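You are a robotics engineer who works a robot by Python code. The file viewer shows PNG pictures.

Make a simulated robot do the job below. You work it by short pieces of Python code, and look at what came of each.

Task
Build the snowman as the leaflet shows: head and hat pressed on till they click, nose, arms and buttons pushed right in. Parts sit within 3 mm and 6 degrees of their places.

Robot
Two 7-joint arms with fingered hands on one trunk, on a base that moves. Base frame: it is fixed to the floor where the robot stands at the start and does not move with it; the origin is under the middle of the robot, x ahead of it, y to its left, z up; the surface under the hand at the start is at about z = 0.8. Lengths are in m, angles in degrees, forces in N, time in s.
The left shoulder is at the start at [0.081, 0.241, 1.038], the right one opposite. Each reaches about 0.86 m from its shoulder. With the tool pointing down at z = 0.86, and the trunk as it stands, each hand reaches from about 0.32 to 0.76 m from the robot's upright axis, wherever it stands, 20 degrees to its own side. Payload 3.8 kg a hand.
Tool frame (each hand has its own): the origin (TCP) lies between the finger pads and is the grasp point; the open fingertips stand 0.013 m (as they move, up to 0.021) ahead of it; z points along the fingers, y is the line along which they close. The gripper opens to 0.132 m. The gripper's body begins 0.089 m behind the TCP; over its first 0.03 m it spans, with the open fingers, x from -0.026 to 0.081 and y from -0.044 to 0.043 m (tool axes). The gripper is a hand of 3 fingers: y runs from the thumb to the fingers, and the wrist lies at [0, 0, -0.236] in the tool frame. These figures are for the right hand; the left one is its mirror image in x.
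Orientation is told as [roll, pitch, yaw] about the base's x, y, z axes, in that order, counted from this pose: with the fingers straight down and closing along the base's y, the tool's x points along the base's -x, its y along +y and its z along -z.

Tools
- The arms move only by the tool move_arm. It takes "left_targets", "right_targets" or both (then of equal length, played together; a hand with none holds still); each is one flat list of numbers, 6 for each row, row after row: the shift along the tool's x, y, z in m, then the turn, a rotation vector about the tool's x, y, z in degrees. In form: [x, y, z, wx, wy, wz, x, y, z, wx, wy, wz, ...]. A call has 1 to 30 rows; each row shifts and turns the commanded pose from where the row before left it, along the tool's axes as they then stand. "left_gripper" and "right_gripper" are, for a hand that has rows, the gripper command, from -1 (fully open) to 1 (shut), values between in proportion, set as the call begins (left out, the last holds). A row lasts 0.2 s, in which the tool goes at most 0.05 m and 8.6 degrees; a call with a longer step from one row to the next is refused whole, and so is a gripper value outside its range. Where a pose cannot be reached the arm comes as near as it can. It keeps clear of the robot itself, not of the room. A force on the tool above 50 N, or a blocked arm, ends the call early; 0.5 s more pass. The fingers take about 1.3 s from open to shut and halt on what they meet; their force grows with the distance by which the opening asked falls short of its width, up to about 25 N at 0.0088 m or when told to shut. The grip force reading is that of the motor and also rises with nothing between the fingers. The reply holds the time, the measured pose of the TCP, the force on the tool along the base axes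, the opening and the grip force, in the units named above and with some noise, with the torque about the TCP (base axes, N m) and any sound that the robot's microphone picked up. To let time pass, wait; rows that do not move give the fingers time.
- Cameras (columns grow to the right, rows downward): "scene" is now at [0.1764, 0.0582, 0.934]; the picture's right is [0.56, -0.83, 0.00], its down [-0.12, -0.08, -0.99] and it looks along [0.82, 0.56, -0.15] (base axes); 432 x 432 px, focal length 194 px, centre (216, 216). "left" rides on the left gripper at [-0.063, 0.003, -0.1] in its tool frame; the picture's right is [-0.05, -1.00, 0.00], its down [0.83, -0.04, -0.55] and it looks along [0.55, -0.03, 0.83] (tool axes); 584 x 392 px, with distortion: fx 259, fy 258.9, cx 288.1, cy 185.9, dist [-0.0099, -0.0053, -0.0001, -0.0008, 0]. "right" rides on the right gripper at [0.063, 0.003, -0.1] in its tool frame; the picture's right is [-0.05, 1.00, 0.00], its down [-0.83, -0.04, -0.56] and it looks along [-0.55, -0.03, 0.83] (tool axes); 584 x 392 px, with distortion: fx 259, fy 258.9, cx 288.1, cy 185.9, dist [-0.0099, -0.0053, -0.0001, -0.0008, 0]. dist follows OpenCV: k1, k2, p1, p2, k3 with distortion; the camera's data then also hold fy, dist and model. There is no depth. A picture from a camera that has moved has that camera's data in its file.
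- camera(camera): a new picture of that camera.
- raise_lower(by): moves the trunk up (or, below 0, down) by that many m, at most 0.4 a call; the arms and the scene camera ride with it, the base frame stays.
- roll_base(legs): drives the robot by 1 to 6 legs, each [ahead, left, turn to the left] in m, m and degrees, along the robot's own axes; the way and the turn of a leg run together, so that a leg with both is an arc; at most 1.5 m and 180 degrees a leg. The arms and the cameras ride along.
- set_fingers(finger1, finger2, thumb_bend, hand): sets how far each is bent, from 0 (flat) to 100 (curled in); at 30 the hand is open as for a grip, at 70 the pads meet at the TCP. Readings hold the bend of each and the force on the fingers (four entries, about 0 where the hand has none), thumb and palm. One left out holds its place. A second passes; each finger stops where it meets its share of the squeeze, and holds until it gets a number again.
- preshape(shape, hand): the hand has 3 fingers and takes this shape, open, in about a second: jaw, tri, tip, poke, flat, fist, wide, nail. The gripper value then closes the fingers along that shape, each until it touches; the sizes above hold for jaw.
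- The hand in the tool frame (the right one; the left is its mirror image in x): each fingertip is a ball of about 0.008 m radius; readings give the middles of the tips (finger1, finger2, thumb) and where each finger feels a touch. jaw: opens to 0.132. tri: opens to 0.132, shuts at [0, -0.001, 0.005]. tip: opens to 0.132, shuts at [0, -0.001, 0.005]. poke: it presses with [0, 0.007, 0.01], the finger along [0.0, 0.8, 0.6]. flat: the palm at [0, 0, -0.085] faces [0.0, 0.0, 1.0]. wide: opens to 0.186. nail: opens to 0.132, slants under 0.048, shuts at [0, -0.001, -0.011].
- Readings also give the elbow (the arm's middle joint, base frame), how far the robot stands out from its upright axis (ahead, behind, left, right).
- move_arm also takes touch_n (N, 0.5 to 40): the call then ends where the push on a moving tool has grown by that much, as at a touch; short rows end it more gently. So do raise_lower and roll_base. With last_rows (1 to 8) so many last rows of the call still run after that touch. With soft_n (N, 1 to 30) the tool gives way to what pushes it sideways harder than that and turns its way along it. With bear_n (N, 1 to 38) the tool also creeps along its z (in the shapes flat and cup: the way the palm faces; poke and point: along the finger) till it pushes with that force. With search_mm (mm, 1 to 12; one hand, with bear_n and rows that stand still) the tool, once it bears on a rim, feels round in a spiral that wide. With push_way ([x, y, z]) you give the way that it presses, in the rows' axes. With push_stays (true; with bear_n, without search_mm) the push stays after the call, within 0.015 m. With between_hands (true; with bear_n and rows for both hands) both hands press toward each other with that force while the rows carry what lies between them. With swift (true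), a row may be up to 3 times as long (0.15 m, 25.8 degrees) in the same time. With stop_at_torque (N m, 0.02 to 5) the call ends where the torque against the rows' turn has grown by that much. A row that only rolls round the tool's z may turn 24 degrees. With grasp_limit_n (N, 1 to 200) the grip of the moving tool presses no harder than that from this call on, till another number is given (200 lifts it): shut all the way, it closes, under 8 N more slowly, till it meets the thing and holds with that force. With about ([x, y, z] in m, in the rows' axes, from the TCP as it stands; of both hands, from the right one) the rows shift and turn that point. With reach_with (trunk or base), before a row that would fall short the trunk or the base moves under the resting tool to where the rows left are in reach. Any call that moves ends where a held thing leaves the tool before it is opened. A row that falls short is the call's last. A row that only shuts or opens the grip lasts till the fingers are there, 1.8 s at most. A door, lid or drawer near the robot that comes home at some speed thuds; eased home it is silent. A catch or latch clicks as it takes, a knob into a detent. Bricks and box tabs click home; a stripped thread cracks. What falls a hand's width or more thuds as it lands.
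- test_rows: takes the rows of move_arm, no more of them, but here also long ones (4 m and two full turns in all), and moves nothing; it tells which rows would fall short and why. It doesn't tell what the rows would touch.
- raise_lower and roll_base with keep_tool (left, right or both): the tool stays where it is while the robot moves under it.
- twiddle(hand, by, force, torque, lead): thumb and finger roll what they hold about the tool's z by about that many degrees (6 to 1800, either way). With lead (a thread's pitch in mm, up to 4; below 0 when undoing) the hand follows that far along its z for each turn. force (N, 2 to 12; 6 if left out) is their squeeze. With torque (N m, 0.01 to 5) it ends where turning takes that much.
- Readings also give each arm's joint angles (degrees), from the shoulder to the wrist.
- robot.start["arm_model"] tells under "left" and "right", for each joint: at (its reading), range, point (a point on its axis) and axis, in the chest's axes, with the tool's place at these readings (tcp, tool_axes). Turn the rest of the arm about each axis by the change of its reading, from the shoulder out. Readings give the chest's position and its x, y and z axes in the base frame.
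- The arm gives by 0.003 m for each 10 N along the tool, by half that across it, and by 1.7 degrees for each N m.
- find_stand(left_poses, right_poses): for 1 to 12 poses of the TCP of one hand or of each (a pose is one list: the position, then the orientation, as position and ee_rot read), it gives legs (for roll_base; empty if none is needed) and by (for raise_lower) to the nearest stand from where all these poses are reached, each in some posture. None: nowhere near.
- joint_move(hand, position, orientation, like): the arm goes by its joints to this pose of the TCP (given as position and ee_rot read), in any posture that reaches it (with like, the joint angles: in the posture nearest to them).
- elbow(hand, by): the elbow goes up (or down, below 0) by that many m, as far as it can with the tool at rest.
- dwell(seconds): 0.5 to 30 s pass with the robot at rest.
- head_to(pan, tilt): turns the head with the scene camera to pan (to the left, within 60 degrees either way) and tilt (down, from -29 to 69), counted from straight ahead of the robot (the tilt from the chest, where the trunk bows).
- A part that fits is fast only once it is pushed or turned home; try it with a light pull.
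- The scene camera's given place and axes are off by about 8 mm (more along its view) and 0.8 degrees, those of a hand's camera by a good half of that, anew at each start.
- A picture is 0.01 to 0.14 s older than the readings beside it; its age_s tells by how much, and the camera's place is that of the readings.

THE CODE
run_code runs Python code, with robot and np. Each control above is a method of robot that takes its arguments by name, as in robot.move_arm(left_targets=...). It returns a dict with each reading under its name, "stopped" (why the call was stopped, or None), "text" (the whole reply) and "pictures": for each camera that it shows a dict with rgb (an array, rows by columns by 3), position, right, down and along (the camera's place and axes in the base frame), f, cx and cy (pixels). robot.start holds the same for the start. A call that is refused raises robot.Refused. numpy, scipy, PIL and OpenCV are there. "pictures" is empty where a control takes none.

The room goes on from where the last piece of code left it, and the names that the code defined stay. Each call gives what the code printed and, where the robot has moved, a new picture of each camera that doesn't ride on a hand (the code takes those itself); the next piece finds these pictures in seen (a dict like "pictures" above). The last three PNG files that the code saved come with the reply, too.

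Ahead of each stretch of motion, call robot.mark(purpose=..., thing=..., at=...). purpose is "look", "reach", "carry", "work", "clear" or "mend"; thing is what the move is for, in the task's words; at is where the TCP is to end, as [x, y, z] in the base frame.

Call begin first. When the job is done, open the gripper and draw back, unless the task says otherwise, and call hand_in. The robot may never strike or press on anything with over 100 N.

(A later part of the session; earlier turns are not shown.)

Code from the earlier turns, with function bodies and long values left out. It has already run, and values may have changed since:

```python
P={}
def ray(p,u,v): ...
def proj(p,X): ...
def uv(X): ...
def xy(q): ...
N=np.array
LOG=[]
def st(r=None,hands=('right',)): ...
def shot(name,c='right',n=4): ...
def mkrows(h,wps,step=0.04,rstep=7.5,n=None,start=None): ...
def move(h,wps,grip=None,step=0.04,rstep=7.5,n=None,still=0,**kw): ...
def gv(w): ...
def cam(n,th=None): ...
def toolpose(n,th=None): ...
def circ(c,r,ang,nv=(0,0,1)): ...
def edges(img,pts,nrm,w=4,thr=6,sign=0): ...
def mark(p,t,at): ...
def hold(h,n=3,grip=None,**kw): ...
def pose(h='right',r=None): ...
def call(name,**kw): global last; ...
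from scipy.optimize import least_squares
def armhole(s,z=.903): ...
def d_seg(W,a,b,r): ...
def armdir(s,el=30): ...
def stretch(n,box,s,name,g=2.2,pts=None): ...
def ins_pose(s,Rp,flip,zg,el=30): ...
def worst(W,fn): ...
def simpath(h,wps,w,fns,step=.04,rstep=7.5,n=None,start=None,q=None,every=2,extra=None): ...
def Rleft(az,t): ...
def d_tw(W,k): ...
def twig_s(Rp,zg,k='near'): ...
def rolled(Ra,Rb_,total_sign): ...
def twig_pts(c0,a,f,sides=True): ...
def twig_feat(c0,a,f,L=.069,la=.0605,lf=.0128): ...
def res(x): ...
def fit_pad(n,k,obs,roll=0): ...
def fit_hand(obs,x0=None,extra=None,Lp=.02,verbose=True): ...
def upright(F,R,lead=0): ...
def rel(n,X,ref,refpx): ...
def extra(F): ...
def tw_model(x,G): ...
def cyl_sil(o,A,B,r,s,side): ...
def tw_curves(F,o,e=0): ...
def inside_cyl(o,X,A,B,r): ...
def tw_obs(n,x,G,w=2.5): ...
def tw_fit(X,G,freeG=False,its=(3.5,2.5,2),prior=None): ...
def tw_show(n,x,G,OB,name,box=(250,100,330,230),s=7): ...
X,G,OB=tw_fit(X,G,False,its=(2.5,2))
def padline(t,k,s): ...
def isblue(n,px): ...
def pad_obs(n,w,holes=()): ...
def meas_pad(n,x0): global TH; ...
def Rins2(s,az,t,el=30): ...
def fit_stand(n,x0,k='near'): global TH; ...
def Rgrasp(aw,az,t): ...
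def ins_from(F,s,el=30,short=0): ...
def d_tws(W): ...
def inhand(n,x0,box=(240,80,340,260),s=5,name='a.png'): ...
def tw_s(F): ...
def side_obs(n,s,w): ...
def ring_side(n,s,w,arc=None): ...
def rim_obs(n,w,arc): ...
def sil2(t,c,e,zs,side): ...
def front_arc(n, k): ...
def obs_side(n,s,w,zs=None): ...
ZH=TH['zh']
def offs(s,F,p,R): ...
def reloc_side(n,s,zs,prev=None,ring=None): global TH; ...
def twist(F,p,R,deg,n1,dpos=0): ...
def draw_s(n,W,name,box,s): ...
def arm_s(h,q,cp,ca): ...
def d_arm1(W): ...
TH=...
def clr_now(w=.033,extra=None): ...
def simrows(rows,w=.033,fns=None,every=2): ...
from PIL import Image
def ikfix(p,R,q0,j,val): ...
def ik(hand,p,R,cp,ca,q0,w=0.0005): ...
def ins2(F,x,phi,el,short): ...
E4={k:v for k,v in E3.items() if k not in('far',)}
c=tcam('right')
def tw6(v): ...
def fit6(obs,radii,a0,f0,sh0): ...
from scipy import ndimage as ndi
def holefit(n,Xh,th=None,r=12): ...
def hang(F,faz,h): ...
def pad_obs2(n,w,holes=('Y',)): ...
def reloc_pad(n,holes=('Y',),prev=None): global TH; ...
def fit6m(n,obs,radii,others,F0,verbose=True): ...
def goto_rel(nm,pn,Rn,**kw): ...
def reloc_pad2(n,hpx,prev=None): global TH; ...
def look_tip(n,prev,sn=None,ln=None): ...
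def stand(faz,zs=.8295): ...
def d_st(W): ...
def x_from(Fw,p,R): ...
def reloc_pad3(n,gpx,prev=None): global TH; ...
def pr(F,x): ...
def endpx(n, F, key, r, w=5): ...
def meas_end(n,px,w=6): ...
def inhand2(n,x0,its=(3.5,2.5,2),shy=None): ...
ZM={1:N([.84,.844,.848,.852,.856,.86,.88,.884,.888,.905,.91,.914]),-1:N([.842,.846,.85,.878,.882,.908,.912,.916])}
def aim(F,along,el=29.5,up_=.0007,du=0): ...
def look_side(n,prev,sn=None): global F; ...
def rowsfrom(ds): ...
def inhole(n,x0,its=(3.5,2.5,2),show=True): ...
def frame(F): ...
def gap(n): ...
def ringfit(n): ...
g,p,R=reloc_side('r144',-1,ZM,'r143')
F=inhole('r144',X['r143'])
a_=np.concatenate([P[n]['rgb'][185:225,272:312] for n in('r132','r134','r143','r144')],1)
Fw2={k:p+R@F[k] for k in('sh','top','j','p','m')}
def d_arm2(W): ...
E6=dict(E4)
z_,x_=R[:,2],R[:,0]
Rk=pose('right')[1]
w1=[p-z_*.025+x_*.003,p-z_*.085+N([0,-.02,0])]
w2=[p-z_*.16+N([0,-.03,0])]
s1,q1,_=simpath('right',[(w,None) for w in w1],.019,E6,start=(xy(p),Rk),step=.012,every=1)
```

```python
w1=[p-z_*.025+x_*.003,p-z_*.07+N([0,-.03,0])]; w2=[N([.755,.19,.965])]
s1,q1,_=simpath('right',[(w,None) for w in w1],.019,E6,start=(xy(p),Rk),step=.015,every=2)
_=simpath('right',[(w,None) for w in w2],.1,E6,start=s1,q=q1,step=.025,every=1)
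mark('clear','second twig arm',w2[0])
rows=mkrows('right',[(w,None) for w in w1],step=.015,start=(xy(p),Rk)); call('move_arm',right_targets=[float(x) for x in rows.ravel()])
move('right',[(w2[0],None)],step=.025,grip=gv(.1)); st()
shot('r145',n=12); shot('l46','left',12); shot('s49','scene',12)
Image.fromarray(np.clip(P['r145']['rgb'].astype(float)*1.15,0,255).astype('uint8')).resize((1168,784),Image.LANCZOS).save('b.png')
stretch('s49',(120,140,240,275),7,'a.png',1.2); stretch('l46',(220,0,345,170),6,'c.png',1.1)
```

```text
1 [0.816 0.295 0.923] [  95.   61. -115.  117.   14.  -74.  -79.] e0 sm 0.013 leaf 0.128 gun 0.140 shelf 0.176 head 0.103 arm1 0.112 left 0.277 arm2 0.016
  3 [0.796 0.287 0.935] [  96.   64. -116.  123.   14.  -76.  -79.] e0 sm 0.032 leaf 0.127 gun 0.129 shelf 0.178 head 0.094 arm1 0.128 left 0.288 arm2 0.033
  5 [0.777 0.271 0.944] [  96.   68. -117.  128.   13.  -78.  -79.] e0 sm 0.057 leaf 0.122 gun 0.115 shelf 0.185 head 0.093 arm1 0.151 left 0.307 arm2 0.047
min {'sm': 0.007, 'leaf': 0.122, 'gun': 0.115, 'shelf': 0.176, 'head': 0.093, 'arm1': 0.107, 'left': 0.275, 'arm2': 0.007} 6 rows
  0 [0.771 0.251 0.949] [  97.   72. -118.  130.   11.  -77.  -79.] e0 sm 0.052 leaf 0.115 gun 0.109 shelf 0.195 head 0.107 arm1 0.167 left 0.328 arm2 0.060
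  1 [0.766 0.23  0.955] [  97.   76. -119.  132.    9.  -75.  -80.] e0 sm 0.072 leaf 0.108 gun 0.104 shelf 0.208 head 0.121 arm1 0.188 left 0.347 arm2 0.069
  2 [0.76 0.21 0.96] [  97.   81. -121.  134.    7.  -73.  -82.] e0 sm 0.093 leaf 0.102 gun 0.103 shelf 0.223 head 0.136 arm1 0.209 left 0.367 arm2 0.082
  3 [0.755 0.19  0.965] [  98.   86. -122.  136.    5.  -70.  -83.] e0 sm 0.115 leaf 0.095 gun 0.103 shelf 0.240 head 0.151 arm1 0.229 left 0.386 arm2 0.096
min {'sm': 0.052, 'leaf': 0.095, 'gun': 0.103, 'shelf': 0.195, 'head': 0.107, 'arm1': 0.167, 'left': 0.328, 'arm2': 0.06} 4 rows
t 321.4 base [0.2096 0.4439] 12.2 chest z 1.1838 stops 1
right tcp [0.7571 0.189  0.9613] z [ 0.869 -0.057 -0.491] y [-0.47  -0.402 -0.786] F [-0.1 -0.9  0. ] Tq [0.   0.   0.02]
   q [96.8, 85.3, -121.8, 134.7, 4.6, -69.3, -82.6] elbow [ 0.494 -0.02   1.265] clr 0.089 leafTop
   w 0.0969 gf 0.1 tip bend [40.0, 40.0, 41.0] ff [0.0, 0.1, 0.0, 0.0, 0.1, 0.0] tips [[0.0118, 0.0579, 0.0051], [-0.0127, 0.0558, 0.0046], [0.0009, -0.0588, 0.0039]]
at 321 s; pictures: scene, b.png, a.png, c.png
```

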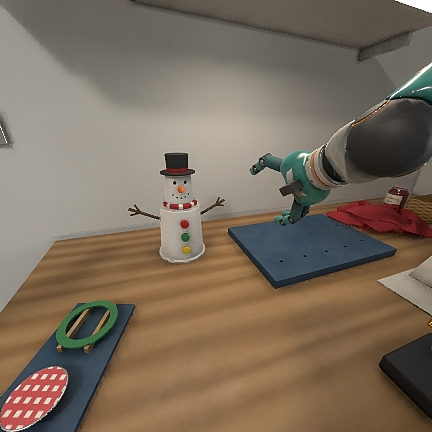

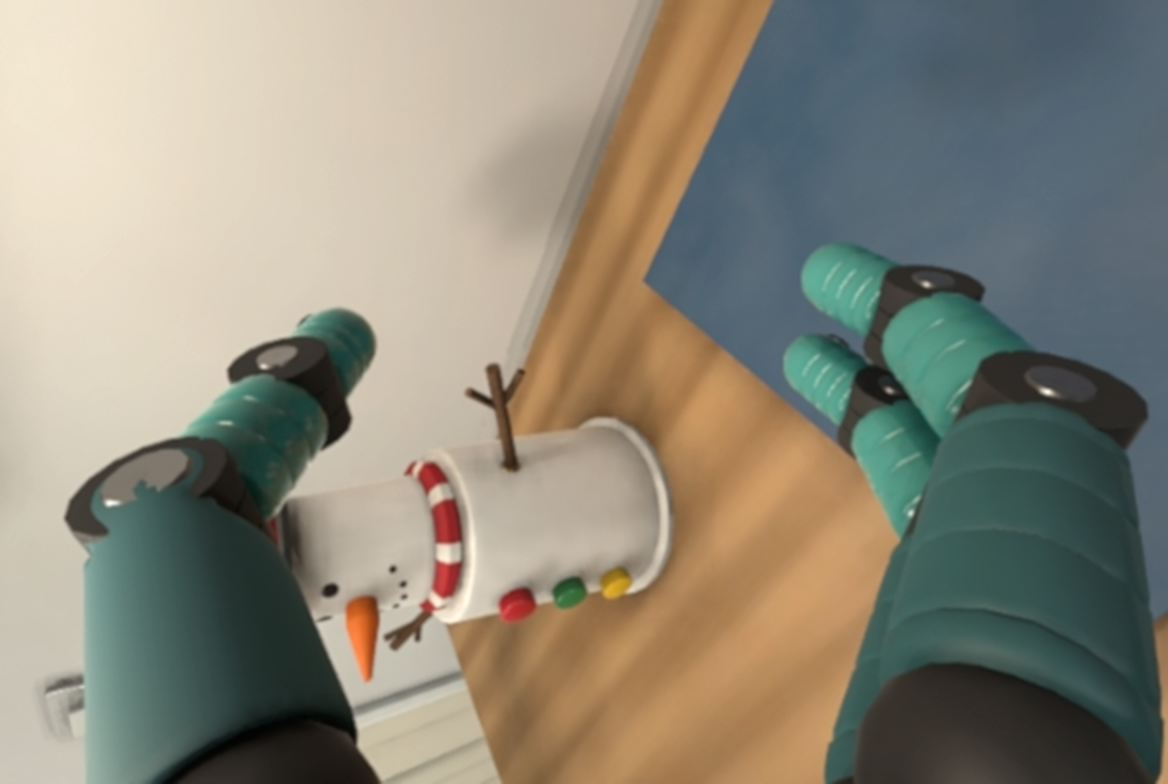

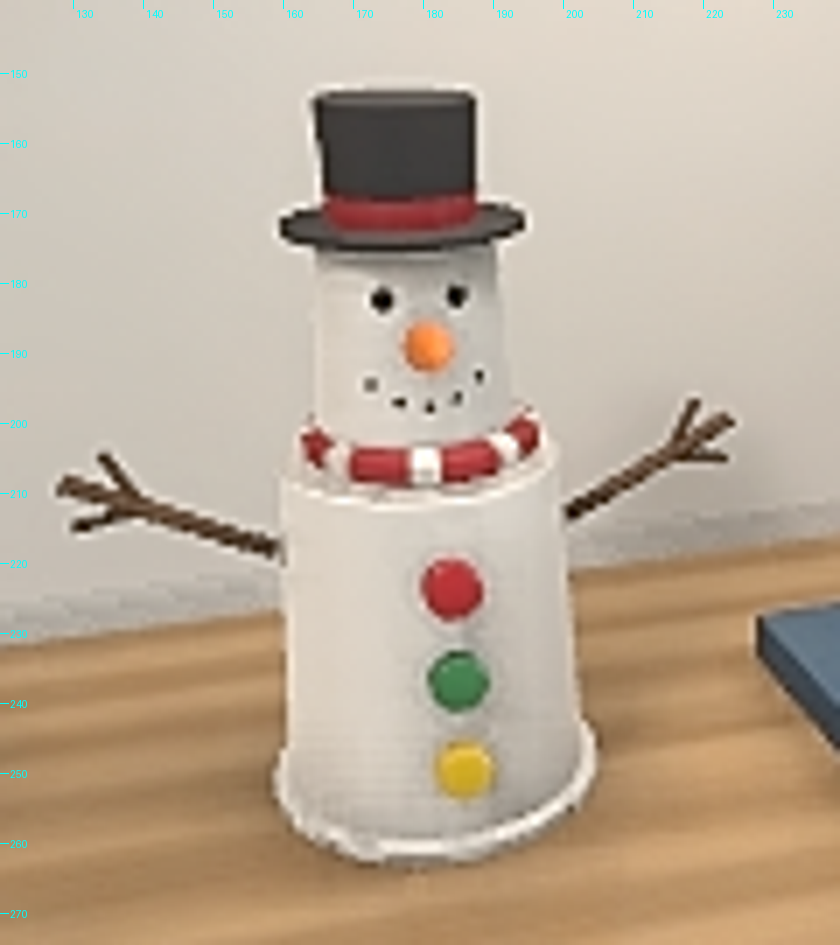

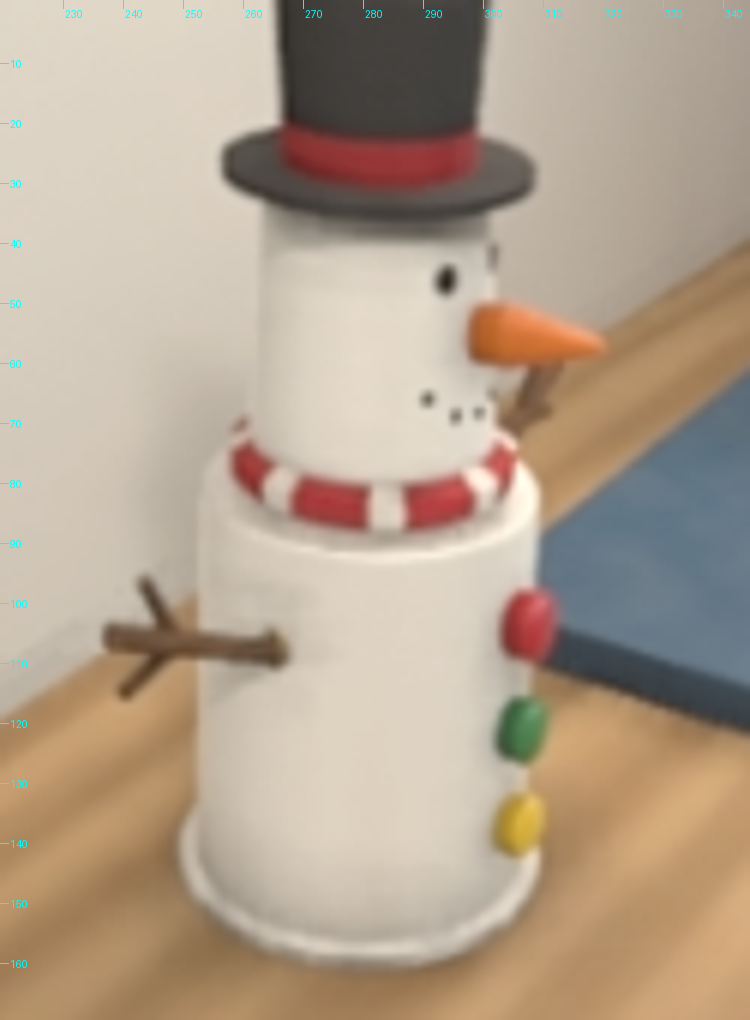

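```python
shot('s50','scene',30); cc=cam('s50'); f_=N([np.cos(TH['phi']),np.sin(TH['phi']),0]); lat=N([f_[1],-f_[0],0]); c0=TH['sm']*[1,1,0]
def onplane(u_,v_):
    r_=ray(cc,u_,v_); o,d=r_ if isinstance(r_,tuple) else (cc['position'],r_); Xp=o+d*(((c0-o)@f_)/(d@f_)); return N([(Xp-c0)@lat,Xp[2]])
im=P['s50']['rgb'].astype(float).sum(2)
def twig_line(p0,p1):
    p0,p1=N(p0,float),N(p1,float); d=(p1-p0)/np.linalg.norm(p1-p0); nr=N([-d[1],d[0]]); s=np.arange(-3,3.01,.1); pts=[]
    for t in np.r_[np.arange(.08,.55,.04),.93]:
        q=p0+(p1-p0)*t; pr_=ndi.map_coordinates(im,[q[1]+s*nr[1],q[0]+s*nr[0]],order=1); w=np.clip(np.percentile(pr_,80)-pr_-40,0,None); pts.append(q+nr*(w@s)/w.sum())
    pts=N(pts); m=pts.mean(0); d2=np.linalg.svd(pts-m)[2][0]; d2*=np.sign(d2@d); s=np.arange(-4,4,.05); e0=m+d2*((p1-m)@d2)
    pr_=ndi.map_coordinates(im,[e0[1]+s*d2[1],e0[0]+s*d2[0]],order=1); e=e0+d2*s[np.gradient(ndi.gaussian_filter1d(pr_,6)).argmax()]
    return m,e
res={}
for k,(a_,b_) in {'left':((159,218),(127.7,208.7)),'right':((200.5,213),(224,199.2))}.items():
    m,e=twig_line(a_,b_); A,B=onplane(*m),onplane(*e); res[k]=B; print(k,'top',B.round(4),'slope %.1f'%np.degrees(np.arctan2(B[1]-A[1],abs(B[0]-A[0]))))
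print('half span %.4f'%(abs(res['left'][0]-res['right'][0])/2),'centre %.4f'%((res['left'][0]+res['right'][0])/2))
for side,px in (('left',(159.7,221)),('right',(200.2,217))):
    e,ok=edges(P['s50']['rgb'],N([px],float),N([[1.,0]]),2,2,0); print(side,'body edge',e,onplane(*e[0]).round(4))
stretch('r145',(215,170,300,250),10,'a.png',1.4); stretch('r110',(0,0,584,392),2,'c.png',1.2)
a_=np.concatenate([P[n]['rgb'][0:200,230:584] for n in('l38','l46')],0); Image.fromarray(np.clip(a_*1.1,0,255).astype('uint8')).resize((354*2,800),Image.LANCZOS).save('b.png')
```

```text
left top [0.1134 0.9257] slope 26.4
right top [-0.1091  0.9269] slope 26.9
half span 0.1113 centre 0.0021
left body edge [[160.1954 221.    ]] [0.0494 0.8873]
right body edge [[200.498 217.   ]] [-0.0481  0.8856]
at 321 s; pictures: a.png, c.png, b.png
```

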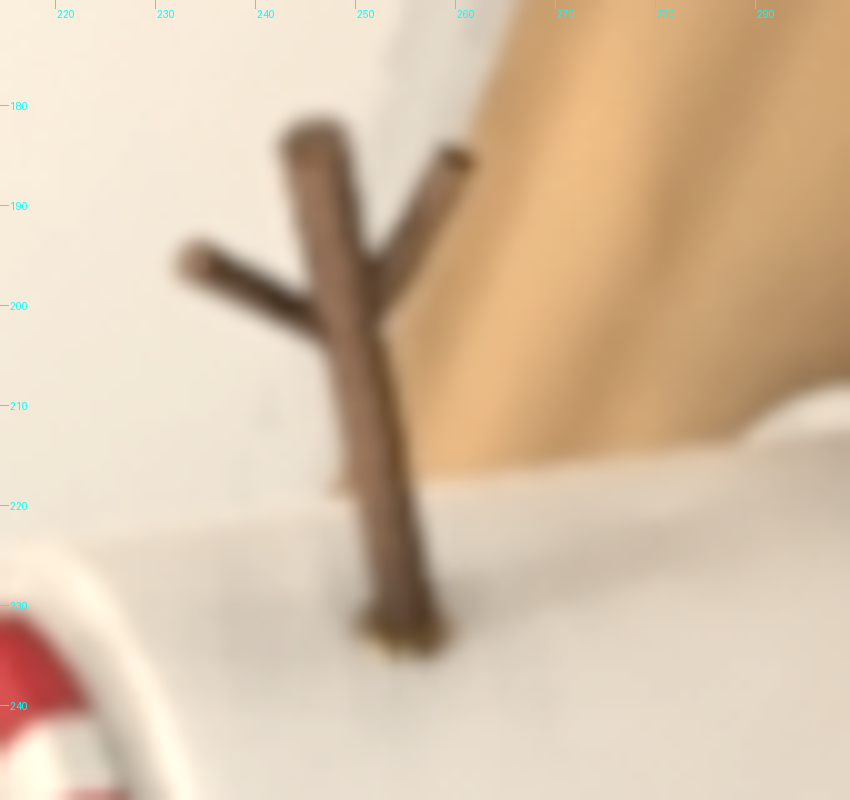

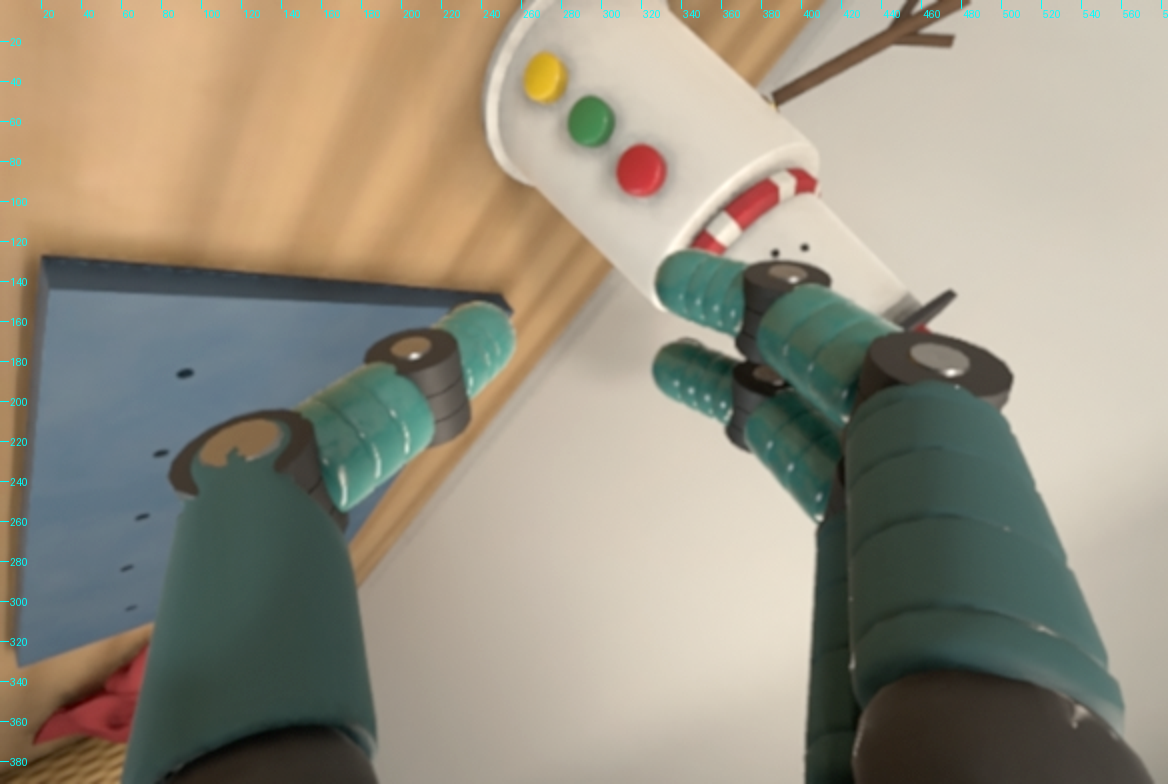

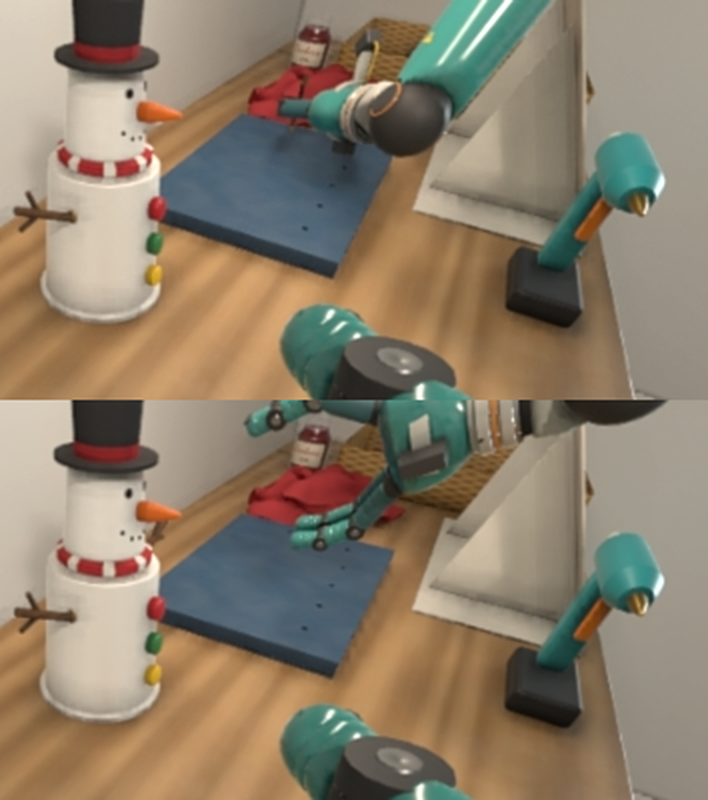

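```python
cc=cam('r110'); h1=armhole(1,ZH); a1=armdir(1,27.5); print(proj(cc,h1),np.linalg.norm(cc['position']-h1),(h1-cc['position'])/np.linalg.norm(h1-cc['position']))
pts=proj(cc,N([h1-a1*s for s in (0,.002,.004,.006,.01)])); print(pts.round(1))
stretch('r110',(370,32,410,68),20,'a.png',1.3)
stretch('l46',(232,90,275,122),20,'b.png',1.3); stretch('s50',(150,205,210,228),18,'c.png',1.1)
for nm,kw,r in LOG[147:163]:
    print(r['time'],uv(r['right_position']).round(4),uv(r['right_mean force']).round(2) if 'right_mean force' in r else uv(r['right_ft_force']).round(1),[ (k,v) for k,v in kw.items() if 'targets' not in k and k!='push_way'])
```

```text
[[384.9078  52.2857]] 0.2594058357162214 [ 0.8879  0.0663 -0.4553]
[[384.9  52.3]
 [387.2  51. ]
 [389.6  49.7]
 [392.   48.4]
 [396.8  45.8]]
241.8 [0.8467 0.4753 0.9302] [ 0.6 -0.6  0.7] []
243.4 [0.8442 0.4618 0.9231] [-0.9  0.2  0.3] [('touch_n', 1.8)]
244.9 [0.8459 0.4535 0.919 ] [-0.4  0.6  0.4] [('touch_n', 2.2)]
246.2 [0.8457 0.4531 0.9192] [0.05 2.05 1.22] [('bear_n', 3)]
246.8 [0.8461 0.454  0.9185] [-0.5 -0.3  0.4] []
248.2 [0.8446 0.4535 0.9164] [-0.45  2.6   2.28] [('bear_n', 3)]
248.8 [0.8446 0.4537 0.9166] [-0.3  1.3  1.5] []
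250.2 [0.8458 0.4533 0.916 ] [0.27 0.45 0.36] [('right_gripper', 0.5757575757575757)]
251.7 [0.8456 0.4534 0.9161] [-0.14 -0.26  0.27] [('right_gripper', 1.0), ('grasp_limit_n', 4)]
252.4 [0.846  0.453  0.9158] [0.2 1.7 2.2] []
253.8 [0.8466 0.4511 0.917 ] [0.12 0.86 0.47] [('right_gripper', 0.5909090909090909)]
254.3 [0.8437 0.4537 0.915 ] [0.  0.5 0. ] []
256.3 [0.8436 0.4536 0.915 ] [ 0.17 -0.09  0.29] [('right_gripper', 1.0), ('grasp_limit_n', 4)]
257.6 [0.8424 0.4535 0.9144] [ 0.09 -0.68  1.  ] []
258.5 [0.8423 0.4532 0.9152] [-0.13  0.11  0.27] []
259.9 [0.8424 0.453  0.9153] [ 0.07 -0.12  0.41] [('right_gripper', 0.5151515151515151)]
at 321 s; pictures: a.png, b.png, c.png
```

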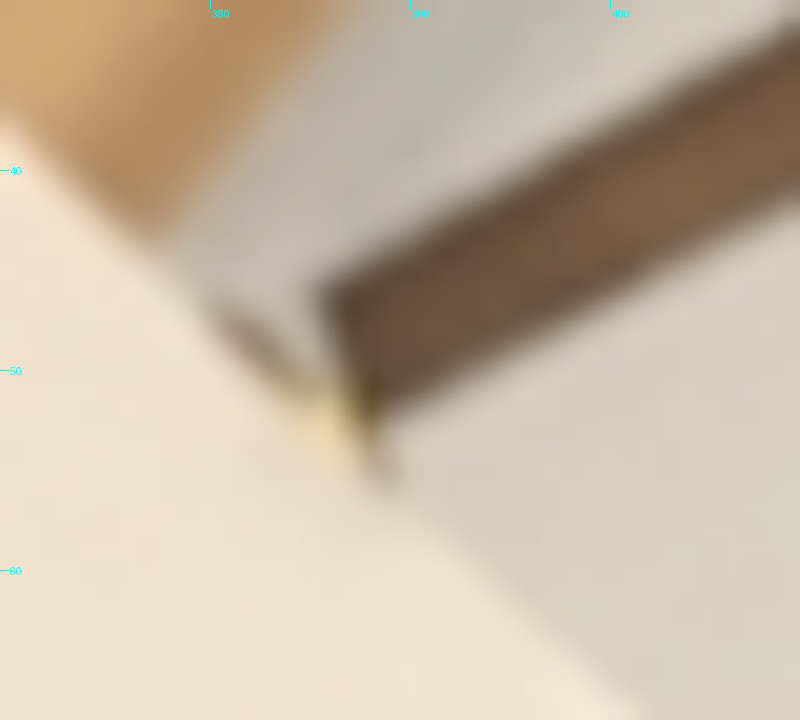

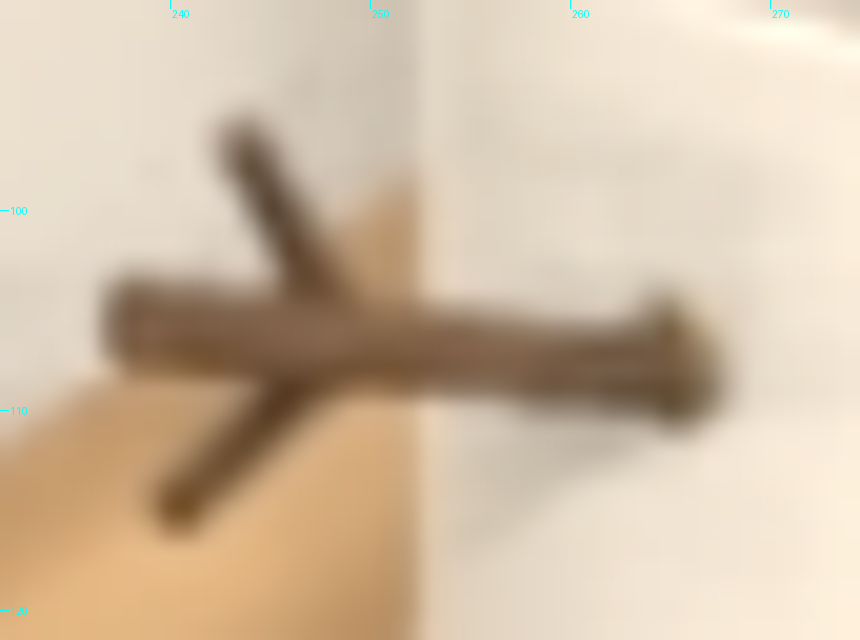

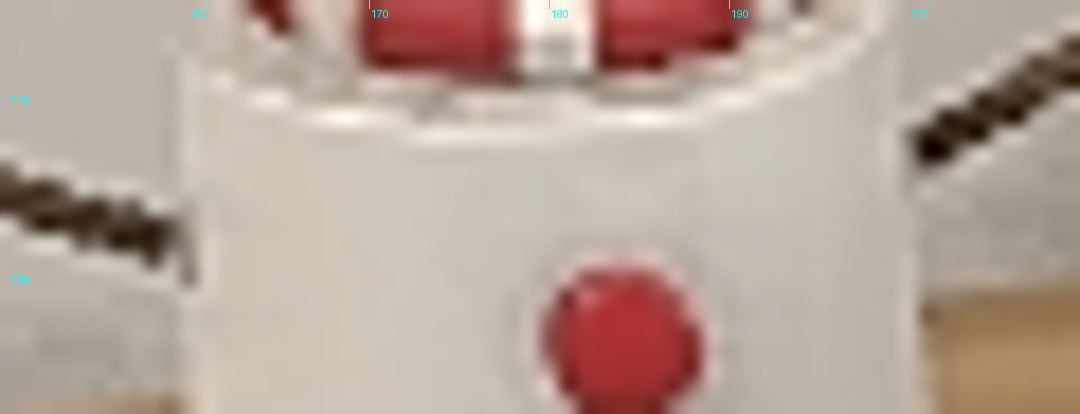

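Request:
hand_in()

```text
Handed in.
```

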